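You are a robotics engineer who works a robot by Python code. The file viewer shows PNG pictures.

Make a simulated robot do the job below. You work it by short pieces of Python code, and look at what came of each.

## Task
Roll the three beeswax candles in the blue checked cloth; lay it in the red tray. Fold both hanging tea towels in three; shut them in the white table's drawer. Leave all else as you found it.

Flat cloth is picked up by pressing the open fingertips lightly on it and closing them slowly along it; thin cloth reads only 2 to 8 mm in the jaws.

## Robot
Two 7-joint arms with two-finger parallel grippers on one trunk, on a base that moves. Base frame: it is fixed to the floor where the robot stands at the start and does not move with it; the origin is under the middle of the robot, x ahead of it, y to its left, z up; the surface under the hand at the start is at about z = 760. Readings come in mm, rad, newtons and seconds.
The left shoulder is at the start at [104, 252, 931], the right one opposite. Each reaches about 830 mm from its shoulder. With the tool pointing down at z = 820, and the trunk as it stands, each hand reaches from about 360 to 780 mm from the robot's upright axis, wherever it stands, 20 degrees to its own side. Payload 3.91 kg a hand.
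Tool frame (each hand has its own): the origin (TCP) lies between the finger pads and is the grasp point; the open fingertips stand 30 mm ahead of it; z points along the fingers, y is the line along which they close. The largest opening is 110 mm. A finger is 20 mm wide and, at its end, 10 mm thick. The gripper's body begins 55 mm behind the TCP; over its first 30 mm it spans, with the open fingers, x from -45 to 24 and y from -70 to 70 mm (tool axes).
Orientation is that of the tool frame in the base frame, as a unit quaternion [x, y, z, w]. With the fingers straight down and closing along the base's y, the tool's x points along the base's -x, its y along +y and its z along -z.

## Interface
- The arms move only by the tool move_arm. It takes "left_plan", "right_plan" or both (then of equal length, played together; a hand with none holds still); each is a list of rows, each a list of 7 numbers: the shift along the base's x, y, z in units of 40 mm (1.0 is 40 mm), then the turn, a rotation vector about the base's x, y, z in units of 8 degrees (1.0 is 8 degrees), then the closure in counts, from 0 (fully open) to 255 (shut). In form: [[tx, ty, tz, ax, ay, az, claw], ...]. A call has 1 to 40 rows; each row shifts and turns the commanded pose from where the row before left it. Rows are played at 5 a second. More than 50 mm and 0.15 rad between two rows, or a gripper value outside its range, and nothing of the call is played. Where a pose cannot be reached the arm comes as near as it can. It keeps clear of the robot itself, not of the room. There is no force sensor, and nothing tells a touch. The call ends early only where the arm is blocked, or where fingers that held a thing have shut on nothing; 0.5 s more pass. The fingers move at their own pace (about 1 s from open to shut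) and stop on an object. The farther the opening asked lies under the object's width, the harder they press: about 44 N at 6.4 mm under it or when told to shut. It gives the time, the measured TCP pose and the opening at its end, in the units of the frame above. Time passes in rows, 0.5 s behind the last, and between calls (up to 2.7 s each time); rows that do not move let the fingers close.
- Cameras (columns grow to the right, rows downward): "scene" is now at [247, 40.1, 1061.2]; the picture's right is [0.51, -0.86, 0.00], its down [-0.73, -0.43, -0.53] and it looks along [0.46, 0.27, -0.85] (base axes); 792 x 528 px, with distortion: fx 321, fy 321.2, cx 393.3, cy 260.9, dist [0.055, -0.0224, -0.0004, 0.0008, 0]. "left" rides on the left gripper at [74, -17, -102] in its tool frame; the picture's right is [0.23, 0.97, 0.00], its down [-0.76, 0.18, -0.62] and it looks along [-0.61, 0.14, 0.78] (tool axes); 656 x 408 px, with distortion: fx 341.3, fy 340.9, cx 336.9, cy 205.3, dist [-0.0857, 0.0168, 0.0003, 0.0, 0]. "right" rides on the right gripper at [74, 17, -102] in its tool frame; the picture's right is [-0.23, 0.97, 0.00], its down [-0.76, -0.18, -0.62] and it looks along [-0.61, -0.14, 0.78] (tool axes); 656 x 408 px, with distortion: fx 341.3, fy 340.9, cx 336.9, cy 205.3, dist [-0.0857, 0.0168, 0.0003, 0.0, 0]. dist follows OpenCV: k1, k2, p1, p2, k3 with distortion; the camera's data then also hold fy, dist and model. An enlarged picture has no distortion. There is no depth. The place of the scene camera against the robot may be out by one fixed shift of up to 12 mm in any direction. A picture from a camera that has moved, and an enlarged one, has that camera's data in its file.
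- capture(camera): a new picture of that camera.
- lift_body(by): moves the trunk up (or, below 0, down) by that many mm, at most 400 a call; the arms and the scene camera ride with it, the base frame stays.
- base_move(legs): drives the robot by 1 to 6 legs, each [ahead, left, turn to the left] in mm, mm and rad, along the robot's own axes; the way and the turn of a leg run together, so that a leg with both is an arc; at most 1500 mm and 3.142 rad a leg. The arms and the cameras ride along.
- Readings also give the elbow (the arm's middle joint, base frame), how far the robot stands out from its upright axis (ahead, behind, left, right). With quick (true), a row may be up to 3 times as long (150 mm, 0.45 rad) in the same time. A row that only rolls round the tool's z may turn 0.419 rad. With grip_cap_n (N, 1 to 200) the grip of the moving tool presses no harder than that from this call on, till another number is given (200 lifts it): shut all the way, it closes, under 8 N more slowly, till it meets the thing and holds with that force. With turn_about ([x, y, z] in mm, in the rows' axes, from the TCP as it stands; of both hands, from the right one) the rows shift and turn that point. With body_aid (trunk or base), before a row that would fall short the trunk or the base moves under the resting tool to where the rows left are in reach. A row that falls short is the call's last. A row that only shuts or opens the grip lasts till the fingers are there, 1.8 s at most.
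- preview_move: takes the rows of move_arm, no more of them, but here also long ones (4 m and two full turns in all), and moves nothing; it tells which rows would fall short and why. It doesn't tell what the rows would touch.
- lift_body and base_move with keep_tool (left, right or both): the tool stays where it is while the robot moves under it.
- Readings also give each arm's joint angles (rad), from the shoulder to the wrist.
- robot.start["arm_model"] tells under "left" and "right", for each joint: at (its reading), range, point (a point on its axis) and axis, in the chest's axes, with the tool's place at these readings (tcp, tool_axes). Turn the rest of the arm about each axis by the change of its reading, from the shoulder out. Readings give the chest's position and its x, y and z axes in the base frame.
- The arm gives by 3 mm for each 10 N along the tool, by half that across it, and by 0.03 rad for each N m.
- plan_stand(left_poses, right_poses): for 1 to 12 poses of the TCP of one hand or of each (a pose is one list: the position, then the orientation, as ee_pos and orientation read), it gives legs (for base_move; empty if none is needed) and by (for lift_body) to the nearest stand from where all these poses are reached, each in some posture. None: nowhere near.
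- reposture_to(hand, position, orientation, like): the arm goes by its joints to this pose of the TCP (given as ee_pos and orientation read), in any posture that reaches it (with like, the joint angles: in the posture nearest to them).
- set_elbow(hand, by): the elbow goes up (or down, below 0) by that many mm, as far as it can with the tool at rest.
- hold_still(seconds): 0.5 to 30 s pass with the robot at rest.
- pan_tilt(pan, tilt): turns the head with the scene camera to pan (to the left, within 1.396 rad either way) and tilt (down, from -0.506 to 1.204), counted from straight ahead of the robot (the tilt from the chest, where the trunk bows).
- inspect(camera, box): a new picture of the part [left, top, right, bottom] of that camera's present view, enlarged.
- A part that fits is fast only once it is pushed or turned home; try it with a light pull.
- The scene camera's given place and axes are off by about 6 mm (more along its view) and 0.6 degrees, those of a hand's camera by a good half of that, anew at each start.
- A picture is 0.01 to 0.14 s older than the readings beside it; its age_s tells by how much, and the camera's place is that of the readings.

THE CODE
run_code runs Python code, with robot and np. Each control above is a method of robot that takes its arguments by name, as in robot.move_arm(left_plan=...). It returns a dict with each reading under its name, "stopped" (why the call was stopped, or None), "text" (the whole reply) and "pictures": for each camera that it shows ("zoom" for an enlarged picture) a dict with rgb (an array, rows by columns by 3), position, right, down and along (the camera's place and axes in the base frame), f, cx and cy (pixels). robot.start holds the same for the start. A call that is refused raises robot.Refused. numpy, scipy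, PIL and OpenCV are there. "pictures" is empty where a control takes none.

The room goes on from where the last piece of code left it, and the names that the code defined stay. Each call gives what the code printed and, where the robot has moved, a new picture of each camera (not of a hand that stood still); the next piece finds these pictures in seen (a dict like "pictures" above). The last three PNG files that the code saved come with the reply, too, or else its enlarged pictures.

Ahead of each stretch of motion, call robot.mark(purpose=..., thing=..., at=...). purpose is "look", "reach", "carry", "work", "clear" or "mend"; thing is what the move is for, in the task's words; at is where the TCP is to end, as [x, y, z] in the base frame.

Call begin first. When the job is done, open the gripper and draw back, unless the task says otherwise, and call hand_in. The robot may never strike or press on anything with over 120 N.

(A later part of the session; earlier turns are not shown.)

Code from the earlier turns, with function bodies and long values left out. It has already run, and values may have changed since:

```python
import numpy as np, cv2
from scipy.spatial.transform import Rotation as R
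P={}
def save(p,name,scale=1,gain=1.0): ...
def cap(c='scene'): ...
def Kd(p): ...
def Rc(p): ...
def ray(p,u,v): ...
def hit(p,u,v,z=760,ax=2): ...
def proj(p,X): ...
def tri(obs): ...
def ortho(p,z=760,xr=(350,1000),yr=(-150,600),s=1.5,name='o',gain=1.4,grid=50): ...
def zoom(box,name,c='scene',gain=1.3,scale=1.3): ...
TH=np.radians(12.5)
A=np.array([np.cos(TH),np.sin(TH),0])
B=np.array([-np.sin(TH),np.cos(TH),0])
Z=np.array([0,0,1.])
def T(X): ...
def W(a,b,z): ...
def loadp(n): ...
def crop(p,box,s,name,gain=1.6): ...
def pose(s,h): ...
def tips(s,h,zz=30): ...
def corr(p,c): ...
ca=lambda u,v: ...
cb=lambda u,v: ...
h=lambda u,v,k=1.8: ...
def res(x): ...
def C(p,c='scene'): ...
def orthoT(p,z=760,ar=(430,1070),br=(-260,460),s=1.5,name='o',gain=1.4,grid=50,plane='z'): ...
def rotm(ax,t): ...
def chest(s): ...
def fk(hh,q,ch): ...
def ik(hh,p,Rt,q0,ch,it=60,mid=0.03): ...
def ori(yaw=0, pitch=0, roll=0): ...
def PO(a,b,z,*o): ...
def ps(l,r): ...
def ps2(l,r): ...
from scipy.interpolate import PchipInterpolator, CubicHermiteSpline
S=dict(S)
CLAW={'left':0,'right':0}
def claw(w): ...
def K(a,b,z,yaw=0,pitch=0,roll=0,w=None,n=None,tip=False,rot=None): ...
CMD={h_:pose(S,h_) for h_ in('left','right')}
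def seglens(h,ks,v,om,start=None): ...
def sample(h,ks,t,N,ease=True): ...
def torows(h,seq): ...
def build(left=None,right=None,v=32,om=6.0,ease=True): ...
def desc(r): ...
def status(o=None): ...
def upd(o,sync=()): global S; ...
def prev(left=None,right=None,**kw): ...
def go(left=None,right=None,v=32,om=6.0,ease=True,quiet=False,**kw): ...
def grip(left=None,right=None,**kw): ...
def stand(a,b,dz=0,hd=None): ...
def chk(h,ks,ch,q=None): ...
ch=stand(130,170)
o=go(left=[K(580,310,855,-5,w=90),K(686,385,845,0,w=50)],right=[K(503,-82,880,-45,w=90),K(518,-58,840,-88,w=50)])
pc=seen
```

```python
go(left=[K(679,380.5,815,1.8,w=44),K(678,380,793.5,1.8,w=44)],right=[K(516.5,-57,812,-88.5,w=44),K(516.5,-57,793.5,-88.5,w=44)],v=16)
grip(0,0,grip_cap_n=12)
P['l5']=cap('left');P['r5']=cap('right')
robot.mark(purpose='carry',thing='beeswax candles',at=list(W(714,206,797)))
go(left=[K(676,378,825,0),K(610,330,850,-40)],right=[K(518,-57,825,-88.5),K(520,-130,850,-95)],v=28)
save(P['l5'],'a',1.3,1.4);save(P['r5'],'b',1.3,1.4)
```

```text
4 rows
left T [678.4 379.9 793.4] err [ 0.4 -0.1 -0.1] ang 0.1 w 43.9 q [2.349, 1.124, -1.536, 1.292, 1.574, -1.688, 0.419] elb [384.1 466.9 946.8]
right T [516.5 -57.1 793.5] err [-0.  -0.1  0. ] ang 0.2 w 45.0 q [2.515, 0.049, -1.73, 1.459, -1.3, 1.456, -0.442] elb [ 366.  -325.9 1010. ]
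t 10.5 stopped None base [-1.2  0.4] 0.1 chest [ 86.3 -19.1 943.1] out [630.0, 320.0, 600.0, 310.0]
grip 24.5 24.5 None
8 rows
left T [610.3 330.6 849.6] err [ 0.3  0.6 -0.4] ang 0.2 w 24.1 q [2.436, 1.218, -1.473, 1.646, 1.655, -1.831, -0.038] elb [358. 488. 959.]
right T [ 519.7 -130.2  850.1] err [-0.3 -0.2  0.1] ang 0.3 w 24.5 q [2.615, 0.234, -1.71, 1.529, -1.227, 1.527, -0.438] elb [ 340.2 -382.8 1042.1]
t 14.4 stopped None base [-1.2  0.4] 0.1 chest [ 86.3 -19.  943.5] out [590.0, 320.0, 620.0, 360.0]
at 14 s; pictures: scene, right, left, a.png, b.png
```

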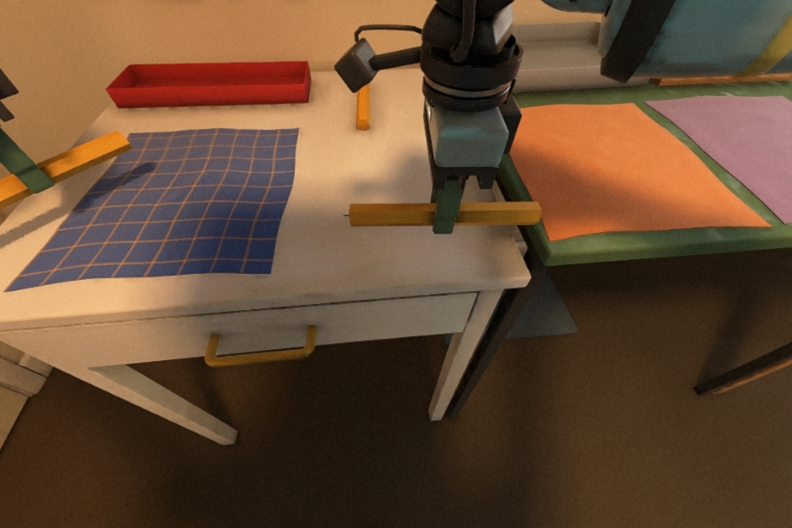

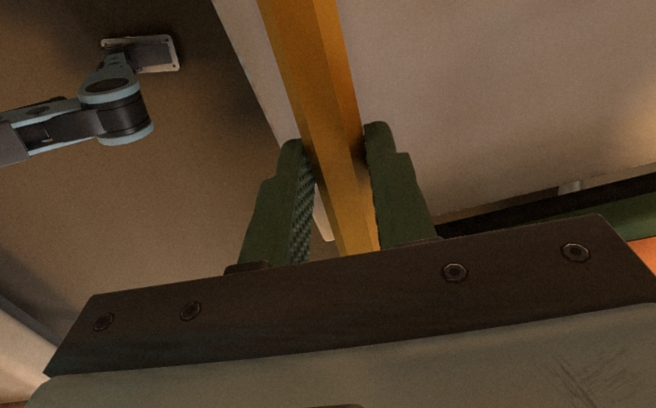

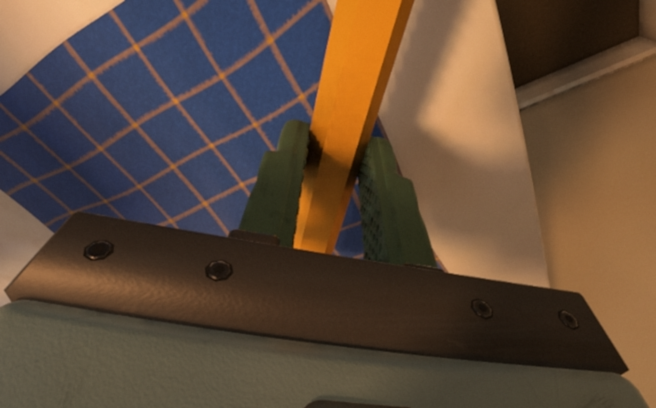

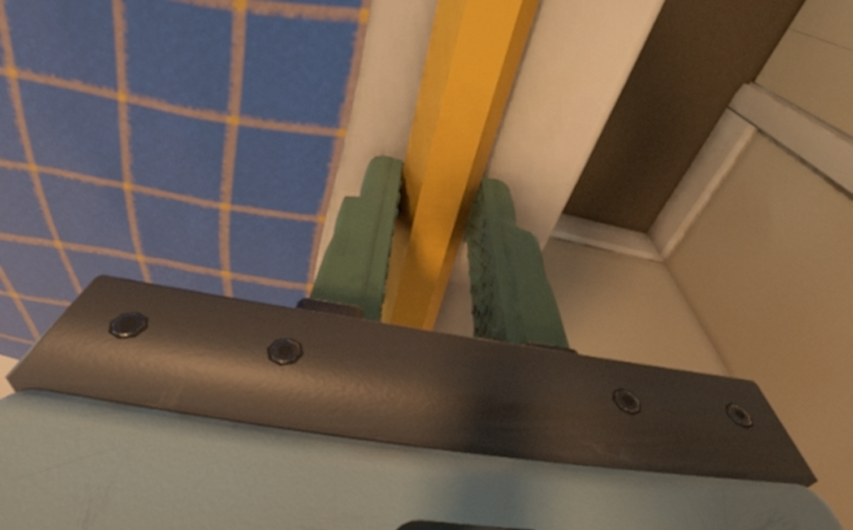

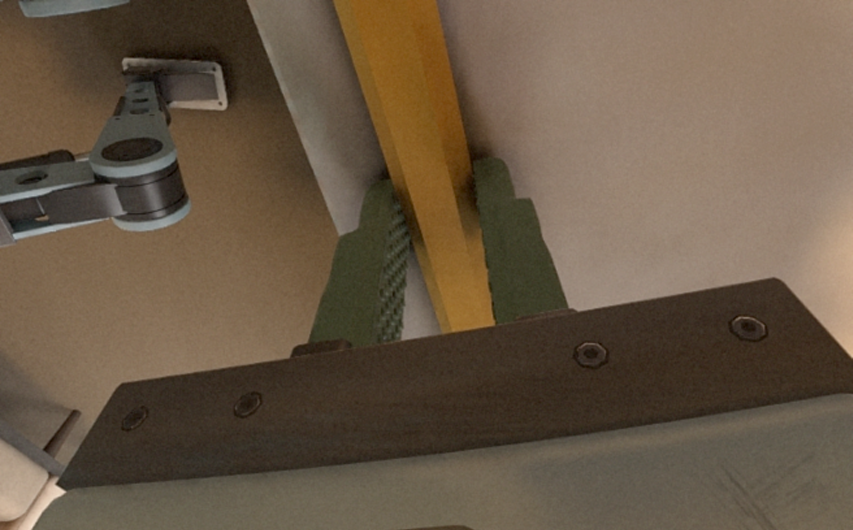

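```python
p=zoom([0,0,330,206],'a',c='right',gain=1.8,scale=1.6)
pr4=C(seen['right'],'right')
print(proj(pr4,[[0,0,0],[0,0,300],[0,0,600],[100,0,700],[88,0,944],[200,0,300]]))
print(tri([(C(P['r4'],'right'),176,42),(pr4,173,37)]),tri([(C(P['r4'],'right'),112,102),(pr4,108,84)]),tri([(C(P['r4'],'right'),178,74),(pr4,178,69)]))
```

```text
[[  125.389     8.663]
 [   45.504    34.92 ]
 [ -135.85     92.549]
 [ -173.97    118.769]
 [-1000.    -1000.   ]
 [  144.853    17.519]]
(array([ 86.5, -86.9, -27.5]), [0.3, 0.3]) (array([164.9, -72.1, 429.2]), [1.9, 1.9]) (array([  83.9, -164.6,    1.9]), [0.4, 0.4])
at 14 s; pictures: a.png
```

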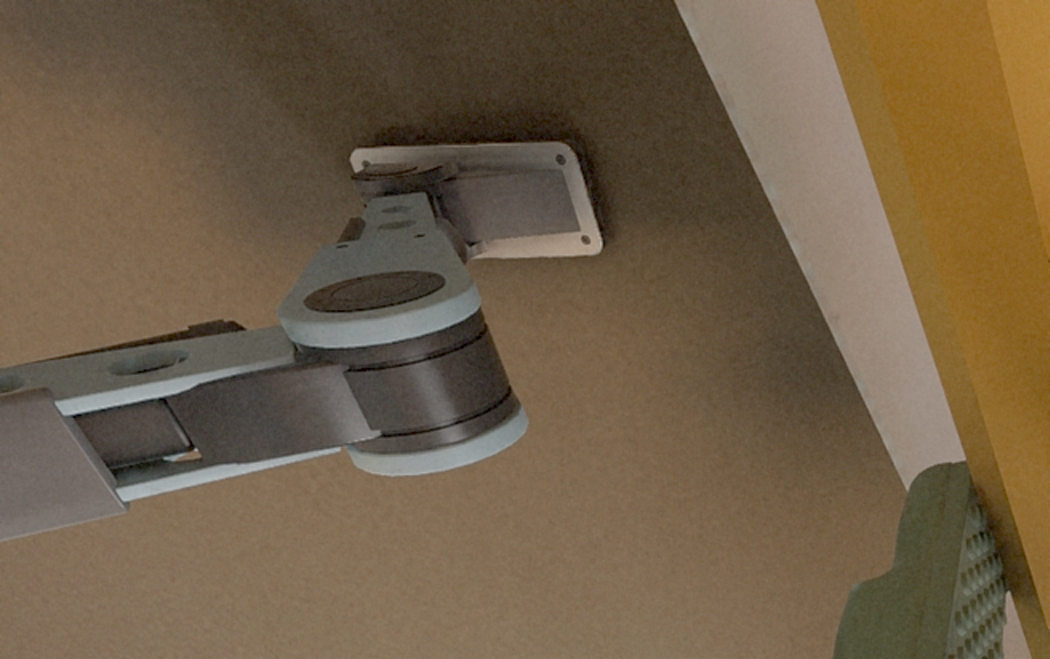

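```python
def drive(a,b,hd=12.5,keep=None):
    x,y,t=S['robot x, y, heading']; D=W(a,b,0)[:2]-[x,y]; th=np.radians(hd)-t
    c,s_=np.cos(-t-th/2),np.sin(-t-th/2); v=np.array([c*D[0]-s_*D[1],s_*D[0]+c*D[1]])/np.sinc(th/2/np.pi)
    kw={'keep_tool':keep} if keep else {}
    o=robot.base_move(legs=[[float(v[0]),float(v[1]),float(th)]],**kw); upd(o); status(); upd(o,('left','right')); return o
drive(130,170,keep='both')
P['s6']=cap(); orthoT(C(P['s6']),z=760,name='a')
```

```text
left T [610.1 330.  849.9] err [ 0.1 -0.  -0.1] ang 0.2 w 24.1 q [2.45, 0.707, -1.459, 1.984, 1.801, -1.728, 0.611] elb [502.6 613.7 985.7]
right T [ 519.  -129.8  849.3] err [-1.   0.2 -0.7] ang 0.1 w 24.1 q [2.772, 1.239, -1.737, 2.33, -1.229, 1.686, -0.387] elb [ 354.5 -387.8  994. ]
t 19.3 stopped None base [130.7 168.2] 12.1 chest [219.4 169.4 943.8] out [530.0, 320.0, 510.0, 620.0]
at 19 s; pictures: scene, a.png
```

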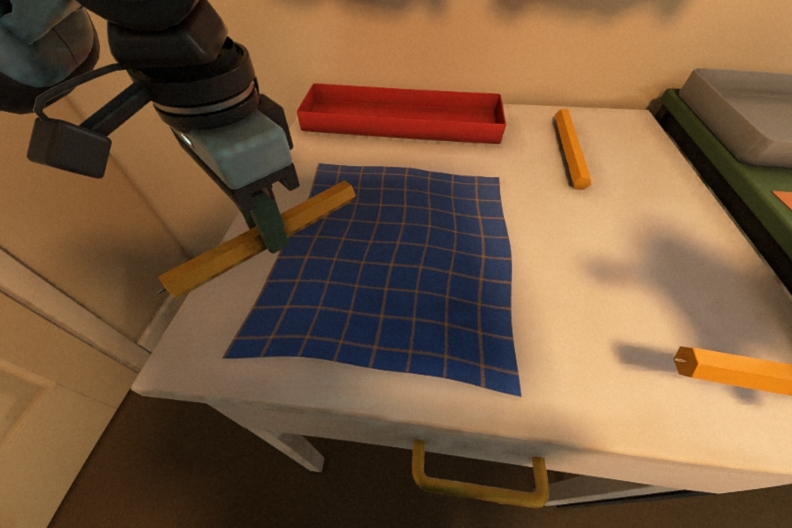

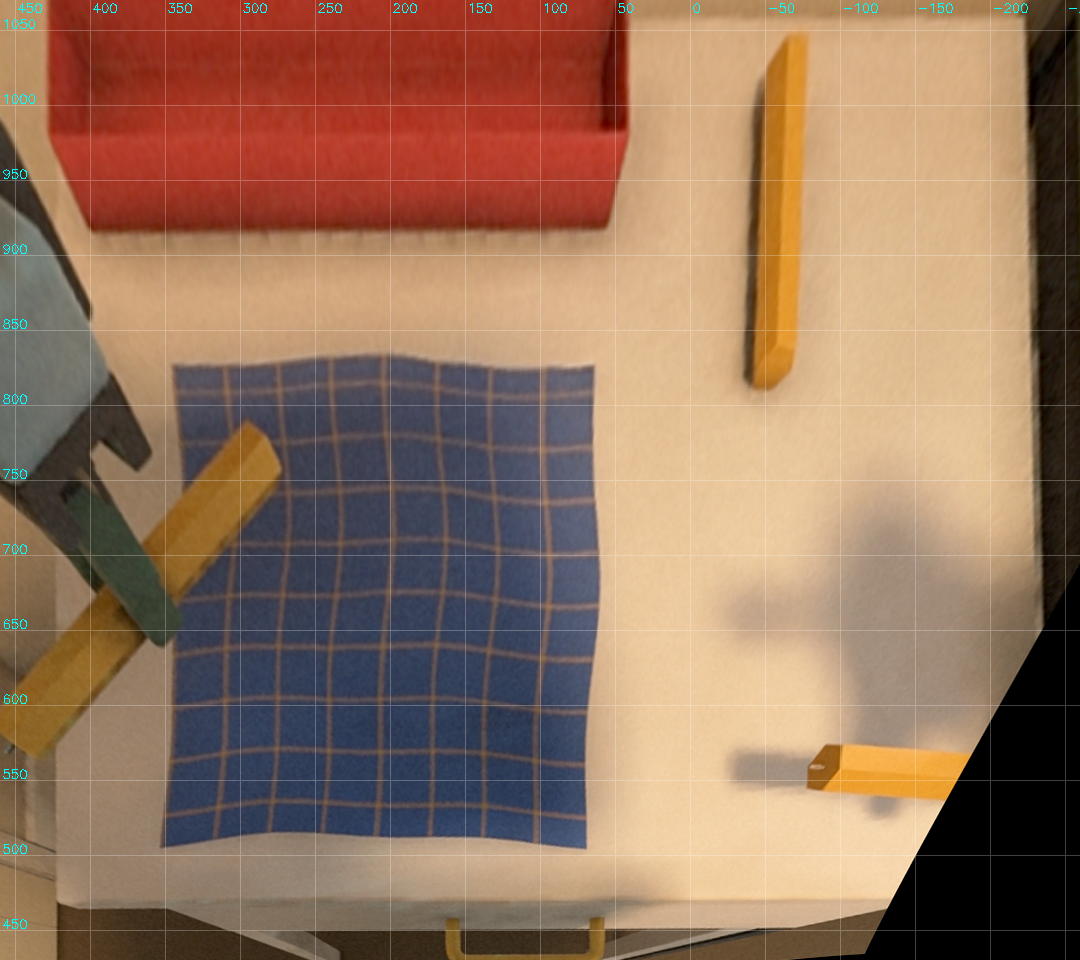

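```python
robot.mark(purpose='carry',thing='beeswax candle onto the blue checked cloth',at=list(W(716,205,796)))
go(left=[K(690,235,835,-80),K(716,205,808,-90),K(716,205,796,-90,n=2)],right=[K(580,-110,850,-92),K(630,-75,850,-90),K(640,-60,850,-90)],v=30)
P['s7']=cap(); orthoT(C(P['s7']),z=772,ar=(600,860),br=(30,380),s=3,name='a',grid=20)
```

```text
11 rows
left T [715.8 205.6 795.6] err [-0.2  0.6 -0.4] ang 0.4 w 24.1 q [2.327, 0.246, -1.504, 1.396, 1.616, -1.667, -0.415] elb [564.8 473.1 955. ]
right T [640.  -60.3 850.2] err [ 0.  -0.3  0.2] ang 0.2 w 24.1 q [2.616, 0.845, -1.689, 1.908, -1.304, 1.632, -0.515] elb [ 462.3 -312.6 1013. ]
t 22.0 stopped None base [130.7 168.4] 12.1 chest [219.2 169.6 944.1] out [640.0, 320.0, 370.0, 550.0]
at 22 s; pictures: scene, right, left, a.png
```

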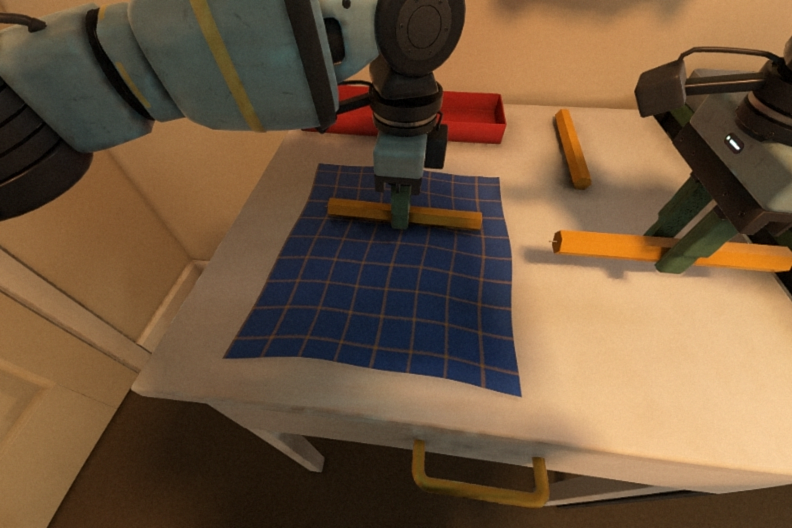

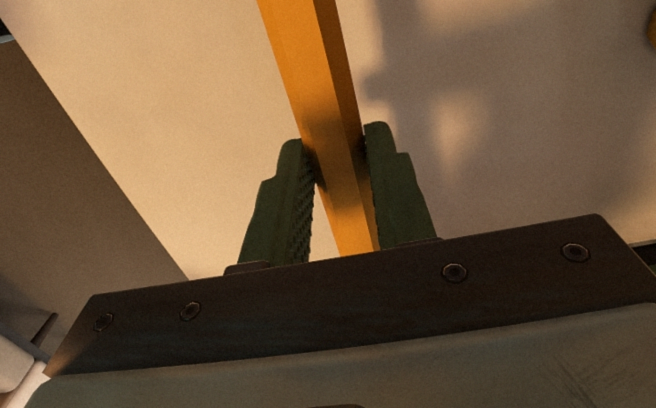

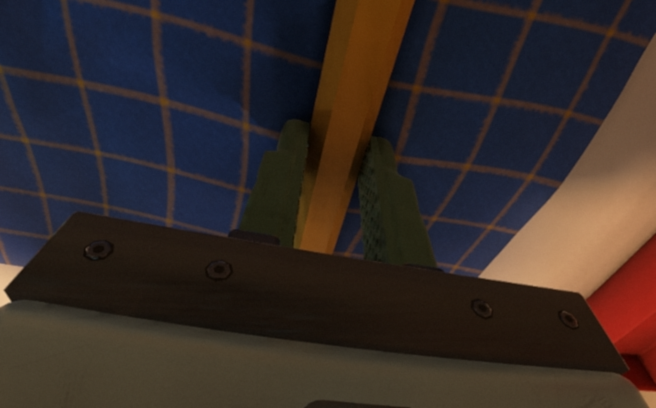

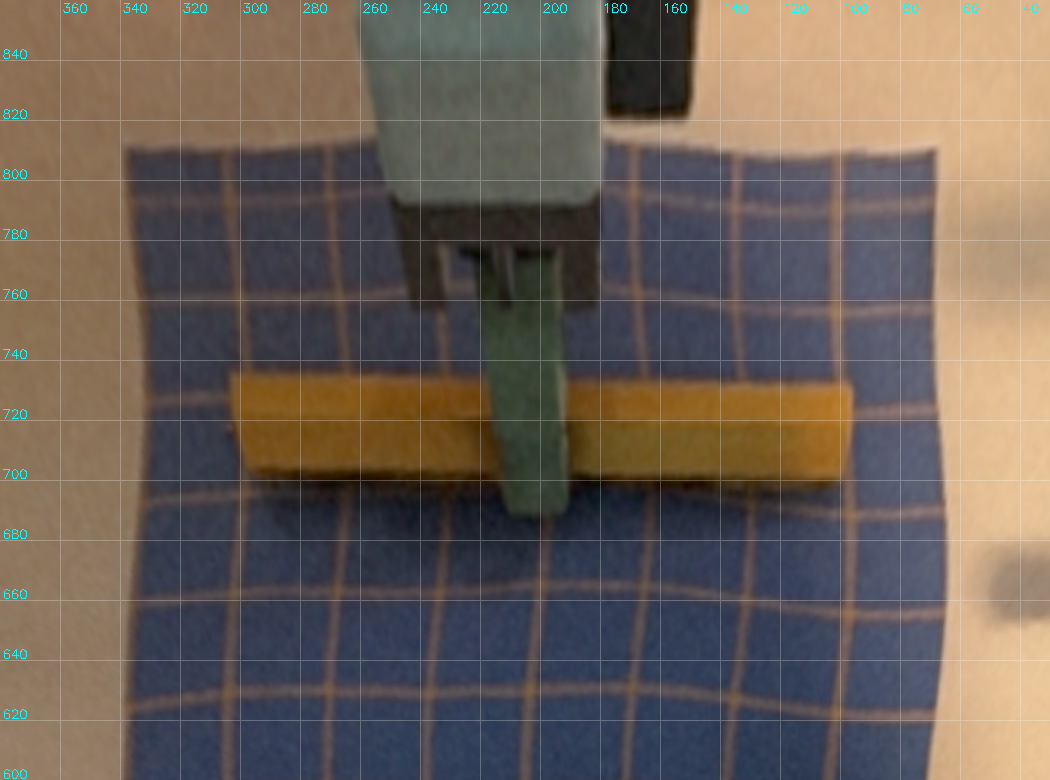

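```python
robot.mark(purpose='clear',thing='beeswax candle',at=list(W(760,390,860)))
grip(left=38)
robot.mark(purpose='carry',thing='second beeswax candle onto the cloth',at=list(W(678,201,796)))
go(left=[K(717,210,835,-90),K(745,330,860,-90),K(760,390,860,-90)],right=[K(642,-50,850,-90),K(660,90,848,-90),K(676,201,822,-90)],v=36)
P['s8']=cap(); P['r8']=cap('right'); orthoT(C(P['s8']),z=772,ar=(600,860),br=(30,380),s=3,name='a',grid=20)
orthoT(C(P['r8'],'right'),z=772,ar=(620,800),br=(80,300),s=4,name='b',grid=10)
```

```text
grip 38.2 24.1 None
9 rows
left T [759.5 390.3 860. ] err [-0.5  0.3  0. ] ang 0.2 w 38.2 q [2.417, 0.585, -1.456, 1.346, 1.655, -1.794, -0.792] elb [526.1 579.9 979. ]
right T [676.1 201.4 822. ] err [0.1 0.4 0. ] ang 0.3 w 24.1 q [2.522, 0.094, -1.677, 1.388, -1.3, 1.538, -0.295] elb [ 558.   -84.9 1012.9]
t 24.8 stopped None base [130.7 168.4] 12.1 chest [219.8 169.4 942.9] out [680.0, 320.0, 480.0, 320.0]
at 25 s; pictures: scene, right, left, a.png, b.png
```

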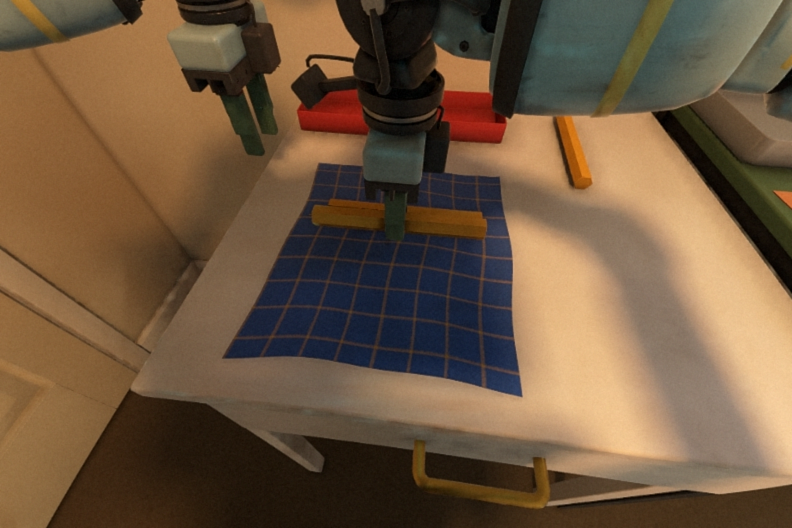

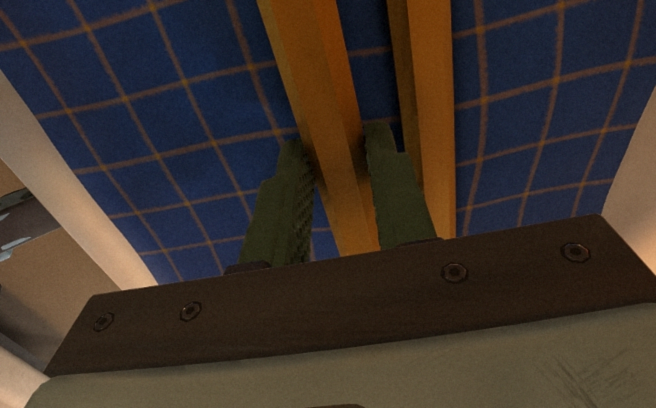

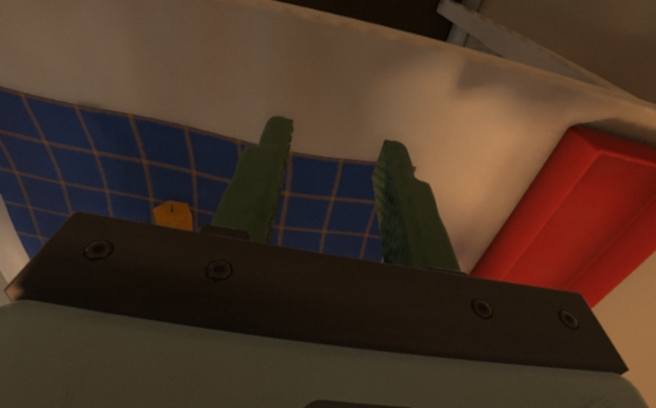

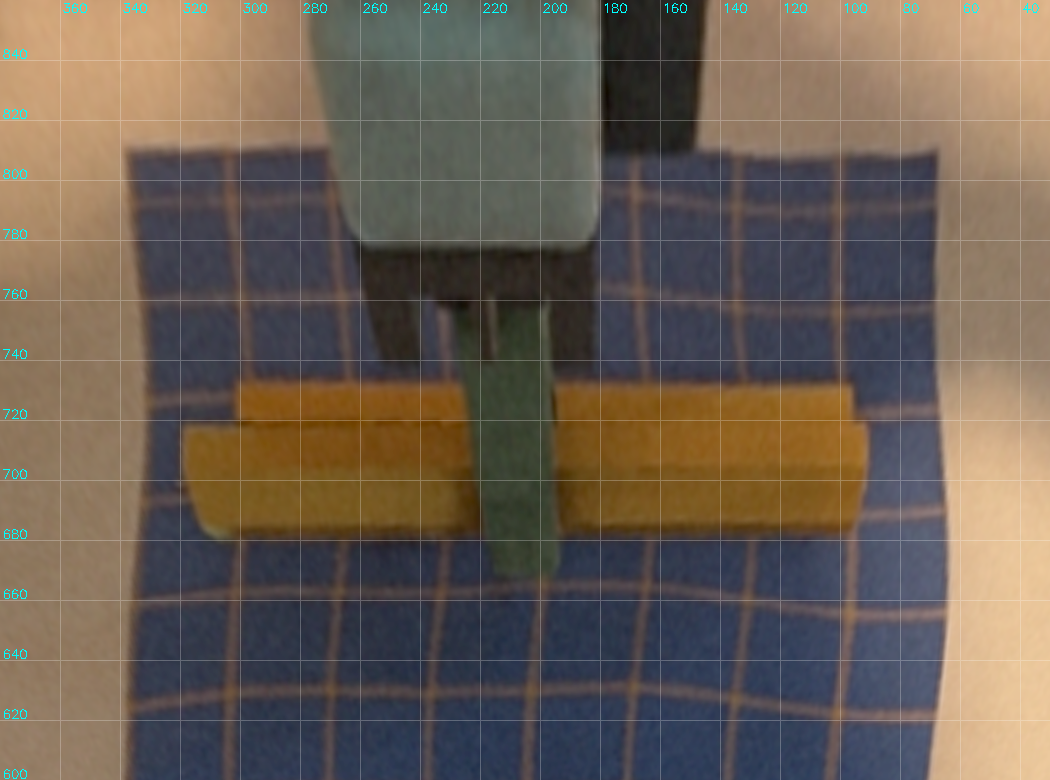

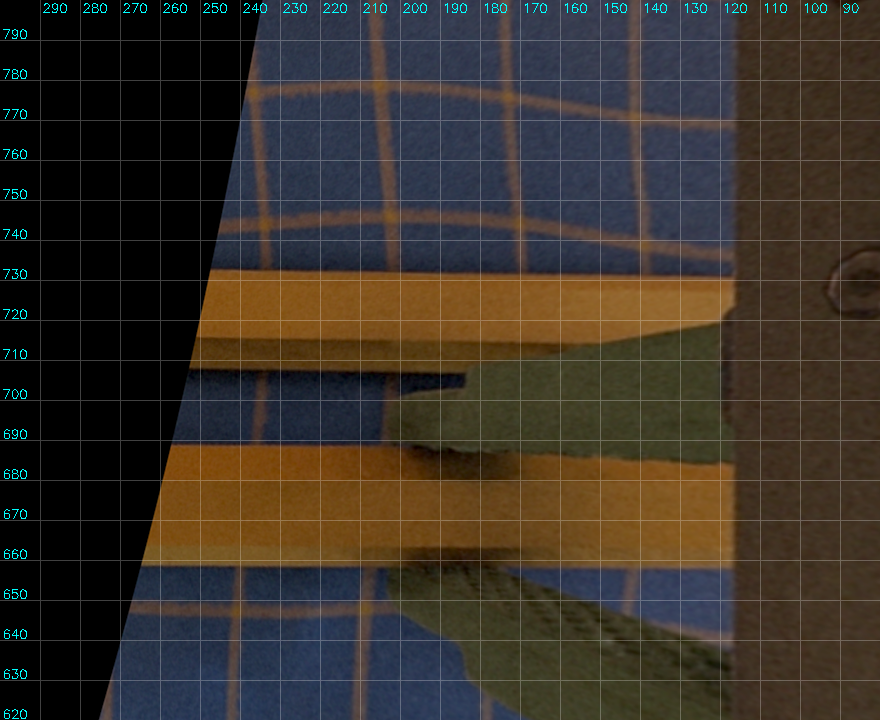

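```python
go(right=[K(682,199,812,-90.5),K(682,199,796,-90.5)],v=10)
robot.mark(purpose='clear',thing='second beeswax candle',at=list(W(682,199,840)))
grip(right=29.5)
robot.mark(purpose='reach',thing='third beeswax candle',at=list(W(905,-48,793)))
prev(right=[K(682,199,812,-90.5,n=2),K(690,185,850,-88),K(800,40,860,-40,10,w=44),K(895,-47,840,-2,20,w=46)])
go(right=[K(682,199,812,-90.5,n=2),K(690,185,850,-88),K(800,40,860,-40,10,w=44),K(885,-47,835,-2,20,w=46)],v=36,om=7)
P['s9']=cap(); P['r9']=cap('right'); orthoT(C(P['s9']),z=772,ar=(600,860),br=(30,380),s=3,name='a',grid=20)
orthoT(C(P['r9'],'right'),z=770,ar=(780,1060),br=(-140,40),s=3,name='b',grid=20)
```

```text
3 rows
left T [759.5 390.2 860.2] err [-0.5  0.2  0.2] ang 0.2 w 38.2 q [2.417, 0.583, -1.456, 1.346, 1.655, -1.794, -0.792] elb [526.1 579.9 979. ]
right T [681.9 199.1 796.2] err [-0.1  0.1  0.2] ang 0.3 w 24.1 q [2.48, 0.096, -1.702, 1.386, -1.335, 1.501, -0.295] elb [561.9 -85.6 999. ]
t 25.7 stopped None base [130.7 168.4] 12.1 chest [219.8 169.4 942.8] out [680.0, 320.0, 480.0, 320.0]
grip 38.2 29.2 None
18 rows: every row is in reach
17 rows
left T [759.5 390.3 860.2] err [-0.5  0.3  0.2] ang 0.2 w 38.2 q [2.416, 0.583, -1.457, 1.346, 1.655, -1.792, -0.792] elb [526.1 579.8 980. ]
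right T [885.1 -47.9 835. ] err [ 0.1 -0.9  0. ] ang 0.1 w 44.3 q [2.438, 0.408, -1.653, 0.981, -1.62, 1.36, -2.524] elb [ 547.2 -188.2  984.2]
t 30.2 stopped None base [130.7 168.4] 12.1 chest [219.5 169.7 943.5] out [780.0, 320.0, 480.0, 420.0]
at 30 s; pictures: scene, right, a.png, b.png
```

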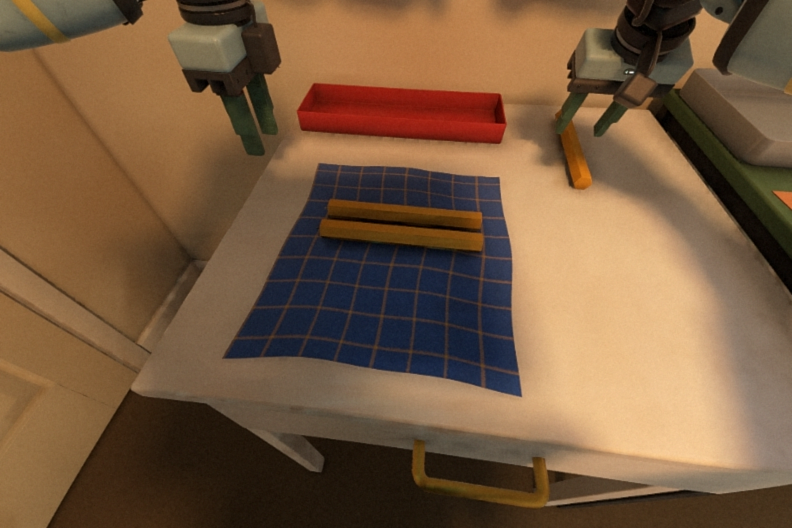

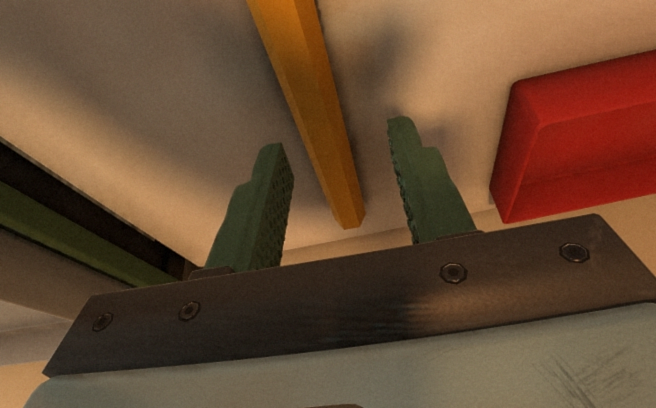

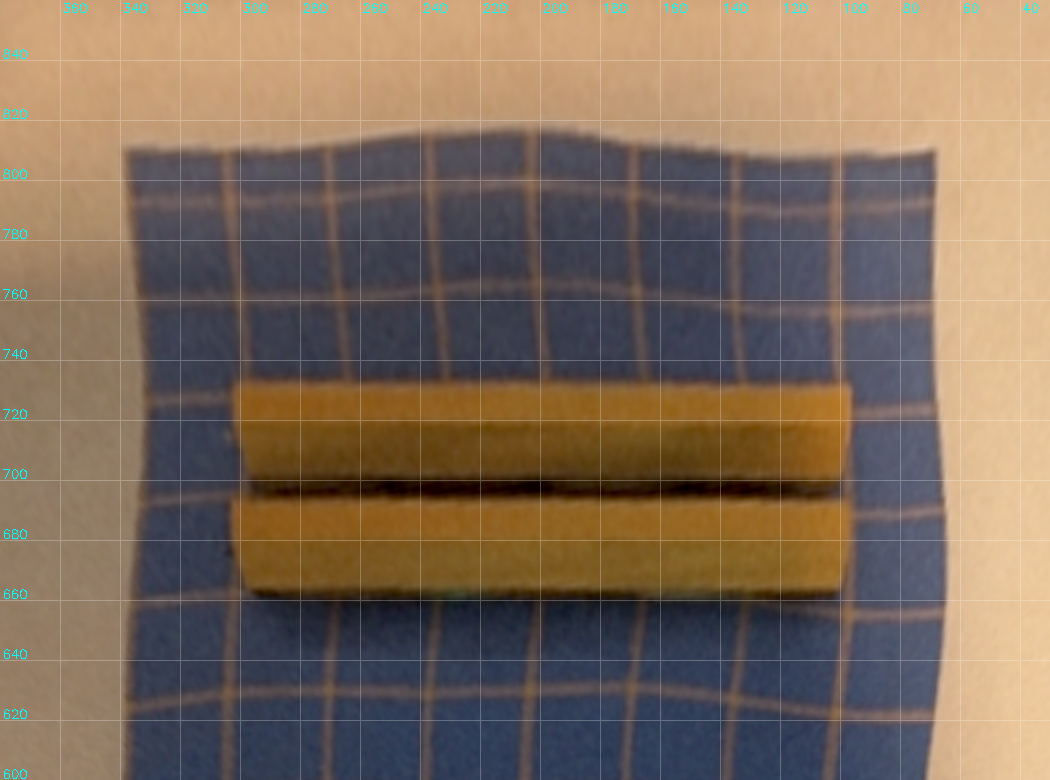

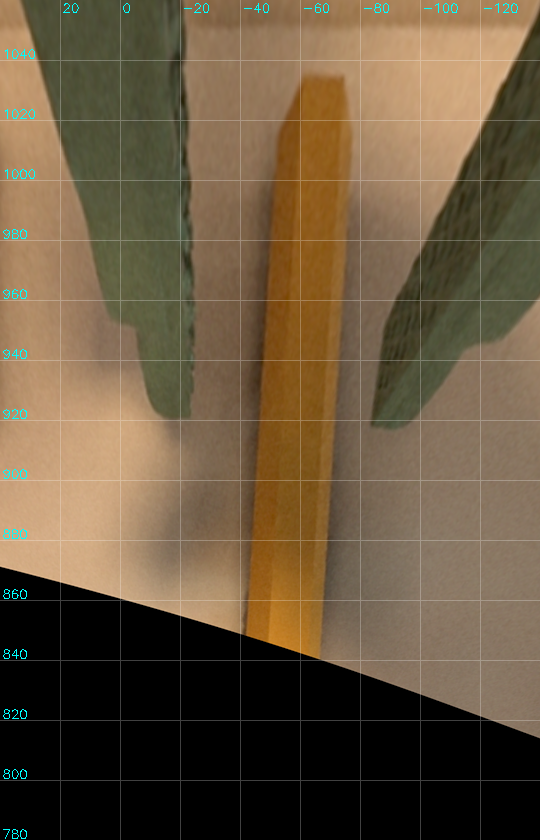

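```python
rg=R.from_rotvec(np.radians(-3.6)*Z)*ori(0,16)
go(right=[K(900,-57,785,rot=rg,tip=True,w=42),K(906,-58,767,rot=rg,tip=True,w=42)],v=12)
grip(right=0)
robot.mark(purpose='carry',thing='third beeswax candle onto the cloth',at=list(W(701,215,816)))
rz=lambda d,r: R.from_rotvec(np.radians(d)*Z)*r
rp=rz(-86.9,rg)
ks=[K(895,-56,805,rot=rz(-3,rg),tip=True),K(790,40,825,rot=rz(-50,rg),tip=True),K(701,207,803,rot=rp,tip=True)]
prev(right=ks)
go(right=ks,v=34)
P['s10']=cap(); P['r10']=cap('right'); orthoT(C(P['s10']),z=772,ar=(600,860),br=(30,380),s=3,name='a',grid=20)
orthoT(C(P['r10'],'right'),z=772,ar=(620,800),br=(80,300),s=4,name='b',grid=10)
```

```text
4 rows
left T [759.4 390.1 860.3] err [-0.6  0.1  0.3] ang 0.2 w 38.2 q [2.416, 0.583, -1.457, 1.346, 1.655, -1.792, -0.792] elb [525.5 578.9 980.1]
right T [896.8 -58.  796.3] err [-0.9 -0.5  0.5] ang 0.1 w 41.0 q [2.372, 0.339, -1.66, 0.808, -1.604, 1.363, -2.602] elb [ 556.2 -165.2  964.2]
t 31.5 stopped None base [130.7 168.4] 12.1 chest [219.5 169.5 943.5] out [790.0, 320.0, 480.0, 400.0]
grip 38.2 24.5 None
16 rows: every row is in reach
16 rows
left T [759.5 390.2 860.2] err [-0.5  0.2  0.2] ang 0.2 w 38.2 q [2.416, 0.583, -1.457, 1.346, 1.653, -1.792, -0.792] elb [525.5 578.9 980.1]
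right T [700.5 215.5 831.1] err [-0.5  0.2 -0.7] ang 0.2 w 24.5 q [2.505, -0.161, -1.689, 1.009, -1.4, 1.826, -0.426] elb [ 549.    -0.7 1006. ]
t 36.6 stopped None base [130.7 168.4] 12.1 chest [219.3 169.7 944. ] out [680.0, 320.0, 480.0, 320.0]
at 37 s; pictures: scene, right, a.png, b.png
```

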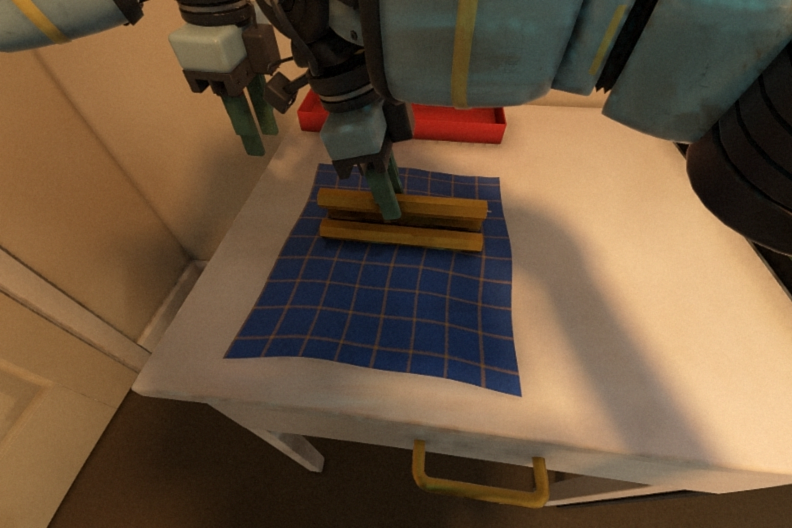

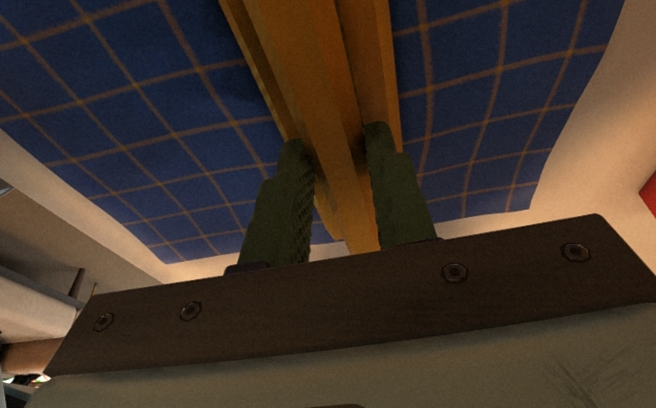

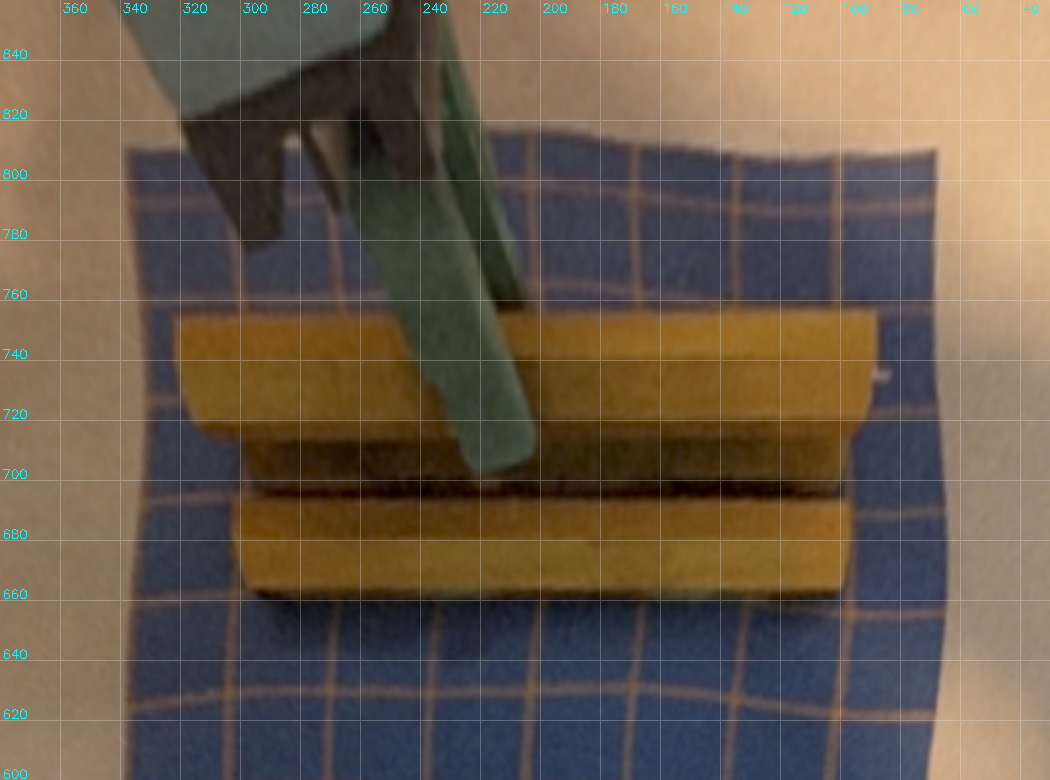

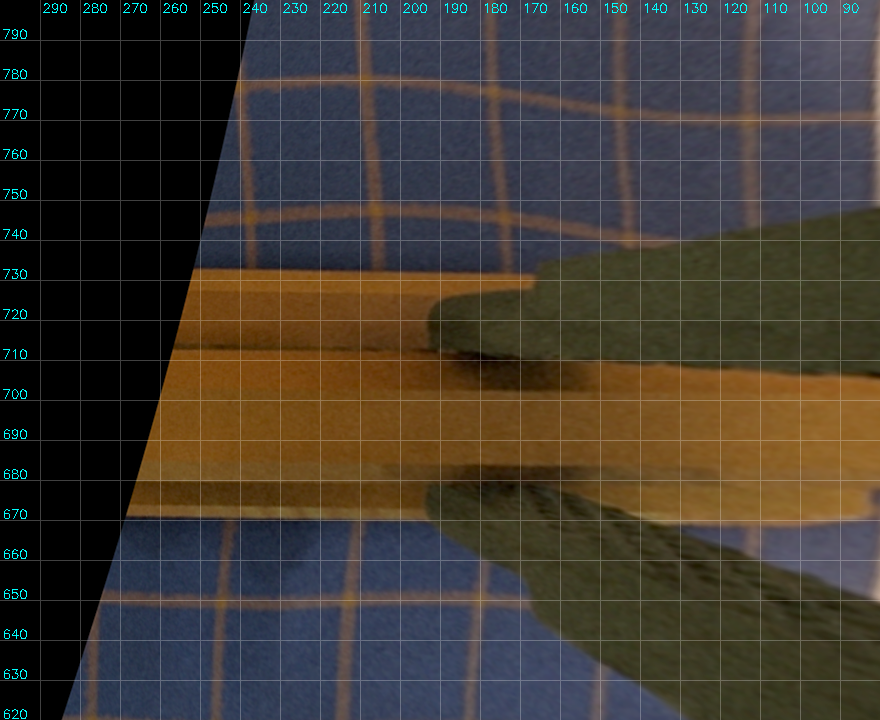

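```python
rp=rz(-0.5,rp)
go(right=[K(701.5,207,787.5,rot=rp,tip=True)],v=7)
robot.mark(purpose='clear',thing='third beeswax candle',at=list(W(701,215,850)))
grip(right=32)
robot.mark(purpose='reach',thing='far hem of the blue checked cloth',at=list(W(805,108,790)))
l=[K(765,385,835,-90,tip=True,n=2),K(785,350,825,-90,tip=True),K(805,302,790,-90,tip=True,w=32)]
r=[K(703,208,812,rot=rp,tip=True,n=2),K(760,150,822,-90,0,-6,tip=True),K(805,108,790,-90,tip=True,w=32)]
prev(l,r); go(l,r,v=26)
P['s11']=cap(); P['r11']=cap('right');P['l11']=cap('left'); orthoT(C(P['s11']),z=772,ar=(600,860),br=(30,380),s=3,name='a',grid=20)
orthoT(C(P['r11'],'right'),z=761,ar=(700,880),br=(20,220),s=4,name='b',grid=10)
orthoT(C(P['l11'],'left'),z=761,ar=(700,880),br=(200,400),s=4,name='c',grid=10)
```

```text
3 rows
left T [759.6 390.3 860. ] err [-0.4  0.3  0. ] ang 0.2 w 38.2 q [2.414, 0.585, -1.457, 1.346, 1.653, -1.792, -0.792] elb [526.  579.9 979.8]
right T [701.5 215.6 815.9] err [-0.2  0.3 -0.4] ang 0.2 w 24.5 q [2.48, -0.159, -1.703, 1.016, -1.412, 1.805, -0.412] elb [550.7  -1.2 997.9]
t 37.6 stopped None base [130.7 168.4] 12.1 chest [219.4 169.7 943.9] out [680.0, 320.0, 480.0, 320.0]
grip 38.2 32.4 None
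7 rows: every row is in reach
9 rows
left T [804.8 302.7 820. ] err [-0.2  0.7 -0. ] ang 0.2 w 32.0 q [2.346, 0.286, -1.473, 1.025, 1.578, -1.721, -0.827] elb [561.5 485.9 963.9]
right T [805. 108. 820.] err [-0.  0.  0.] ang 0.1 w 32.4 q [2.389, 0.093, -1.56, 0.864, -1.487, 1.67, -0.798] elb [565.3 -84.2 976.1]
t 40.9 stopped None base [130.7 168.4] 12.1 chest [218.7 169.6 945.3] out [730.0, 320.0, 390.0, 320.0]
at 41 s; pictures: scene, right, left, a.png, b.png, c.png
```

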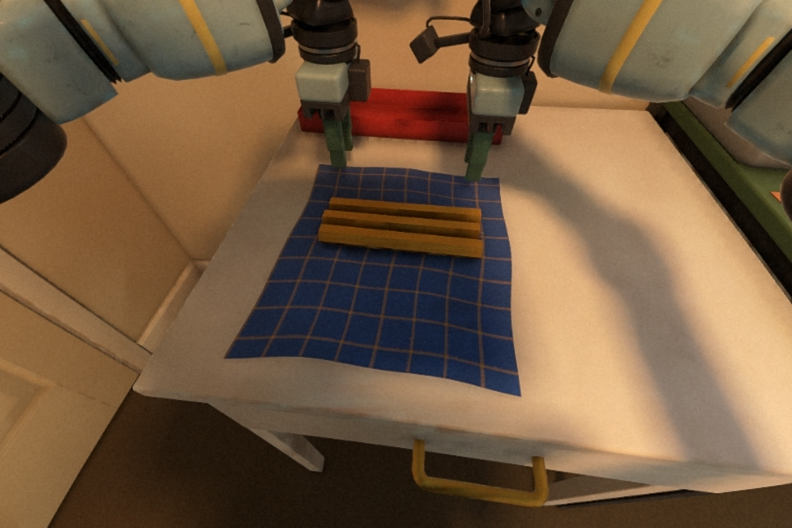

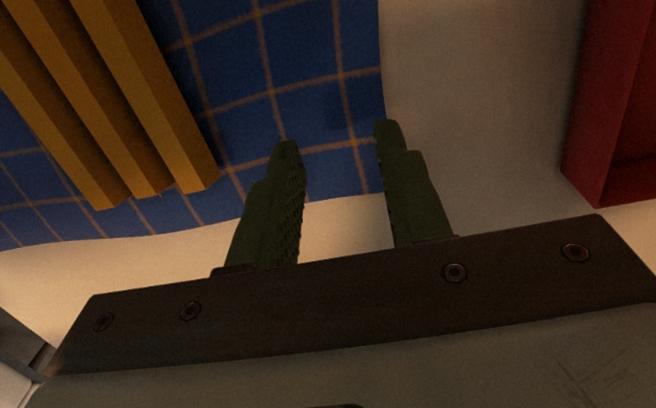

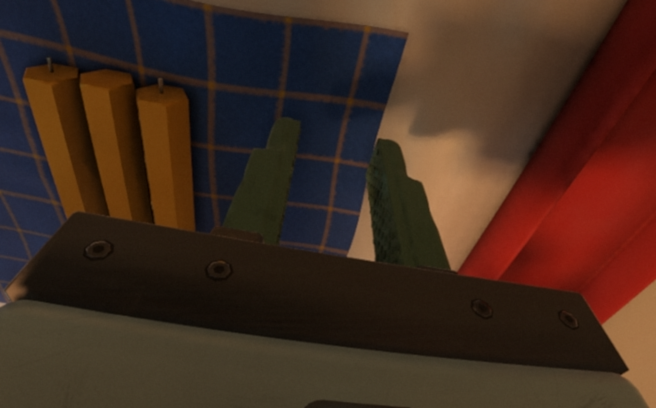

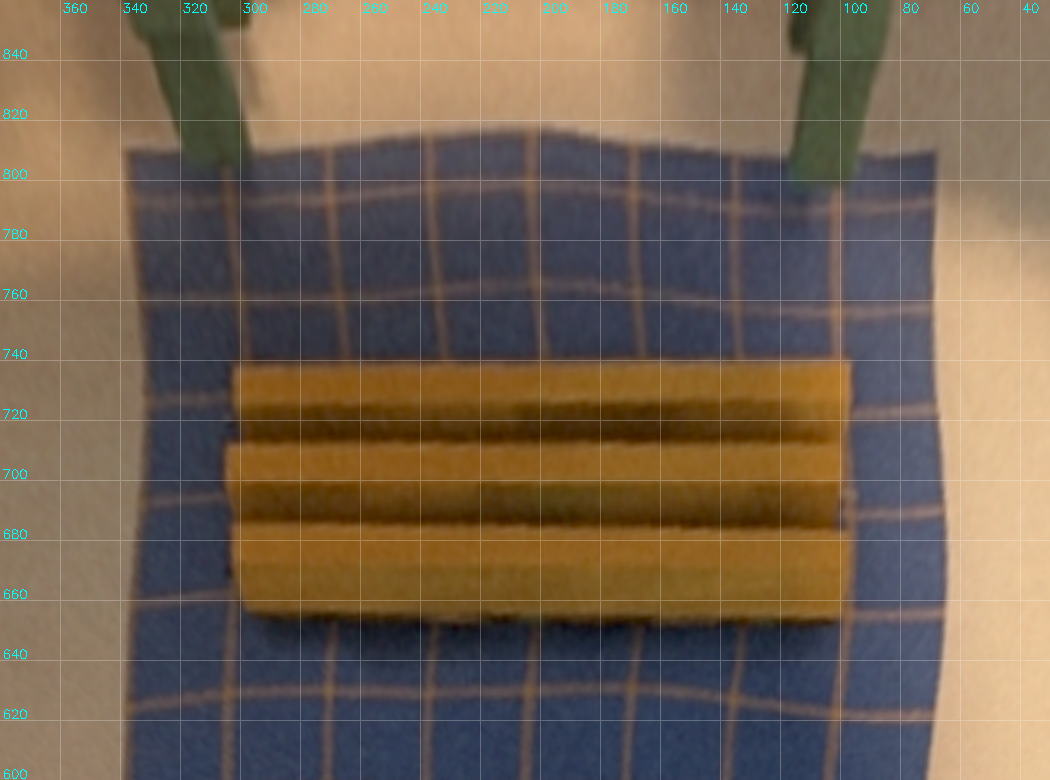

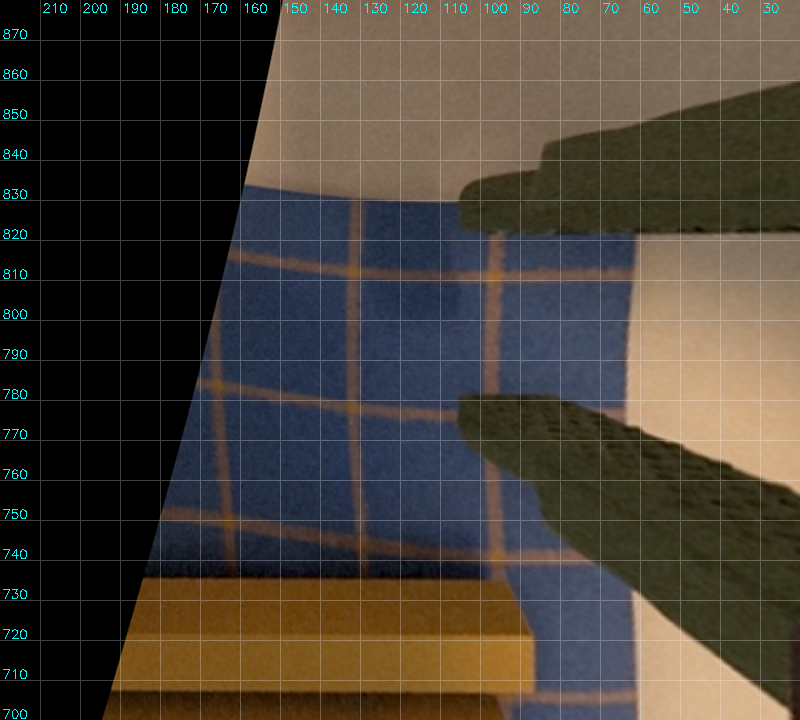

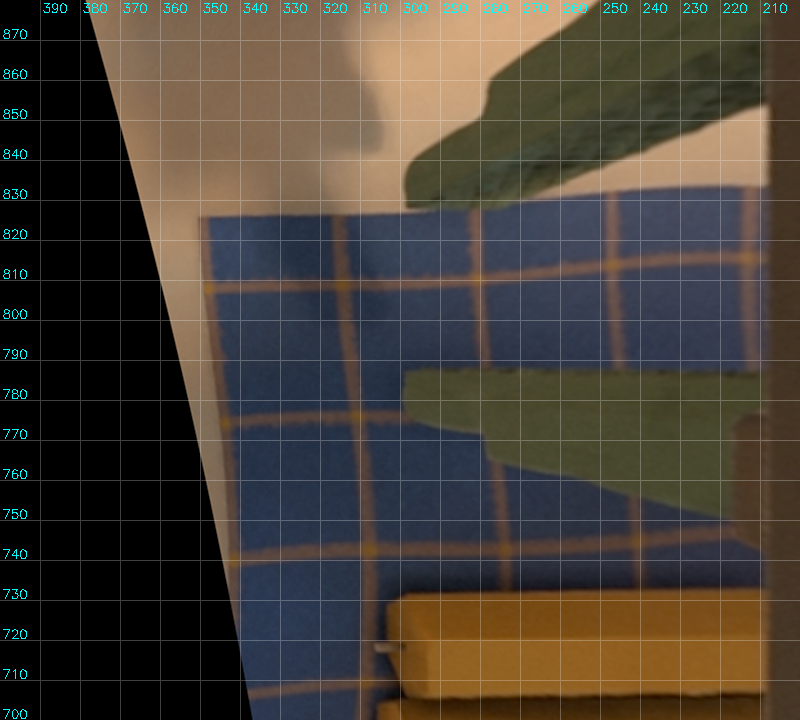

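```python
go([K(804,302,768,-90,tip=True),K(804,302,761,-90,tip=True,n=2)],[K(806.5,108,768,-90,tip=True),K(806.5,108,761,-90,tip=True,n=2)],v=12)
go([K(804,302,758.5,-90,tip=True,n=1)],[K(806.5,108,758.5,-90,tip=True,n=1)],v=12)
P['r12']=cap('right');P['l12']=cap('left')
zoom([220,70,460,220],'a',c='left',gain=1.8);zoom([220,70,460,220],'b',c='right',gain=1.8);
```

```text
4 rows
left T [803.7 302.  790.9] err [-0.3  0.  -0.1] ang 0.2 w 32.0 q [2.32, 0.3, -1.515, 1.058, 1.583, -1.665, -0.812] elb [561.7 490.9 952. ]
right T [806.9 108.2 792. ] err [0.4 0.2 1. ] ang 0.2 w 32.4 q [2.349, 0.098, -1.574, 0.878, -1.508, 1.628, -0.792] elb [566.7 -85.6 960.8]
t 42.0 stopped None base [130.7 168.4] 12.1 chest [219.4 169.5 943.7] out [730.0, 320.0, 390.0, 320.0]
1 rows
left T [803.2 301.9 789.2] err [-0.8 -0.1  0.7] ang 0.2 w 32.0 q [2.316, 0.302, -1.515, 1.059, 1.581, -1.662, -0.81] elb [561.6 491.1 951.1]
right T [806.9 108.2 791.9] err [0.4 0.2 3.4] ang 0.4 w 32.4 q [2.349, 0.099, -1.574, 0.88, -1.51, 1.627, -0.791] elb [566.7 -85.6 960.8]
t 42.5 stopped None base [130.7 168.3] 12.1 chest [219.2 169.6 943.8] out [730.0, 320.0, 390.0, 320.0]
at 43 s; pictures: scene, right, left, a.png, b.png
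```

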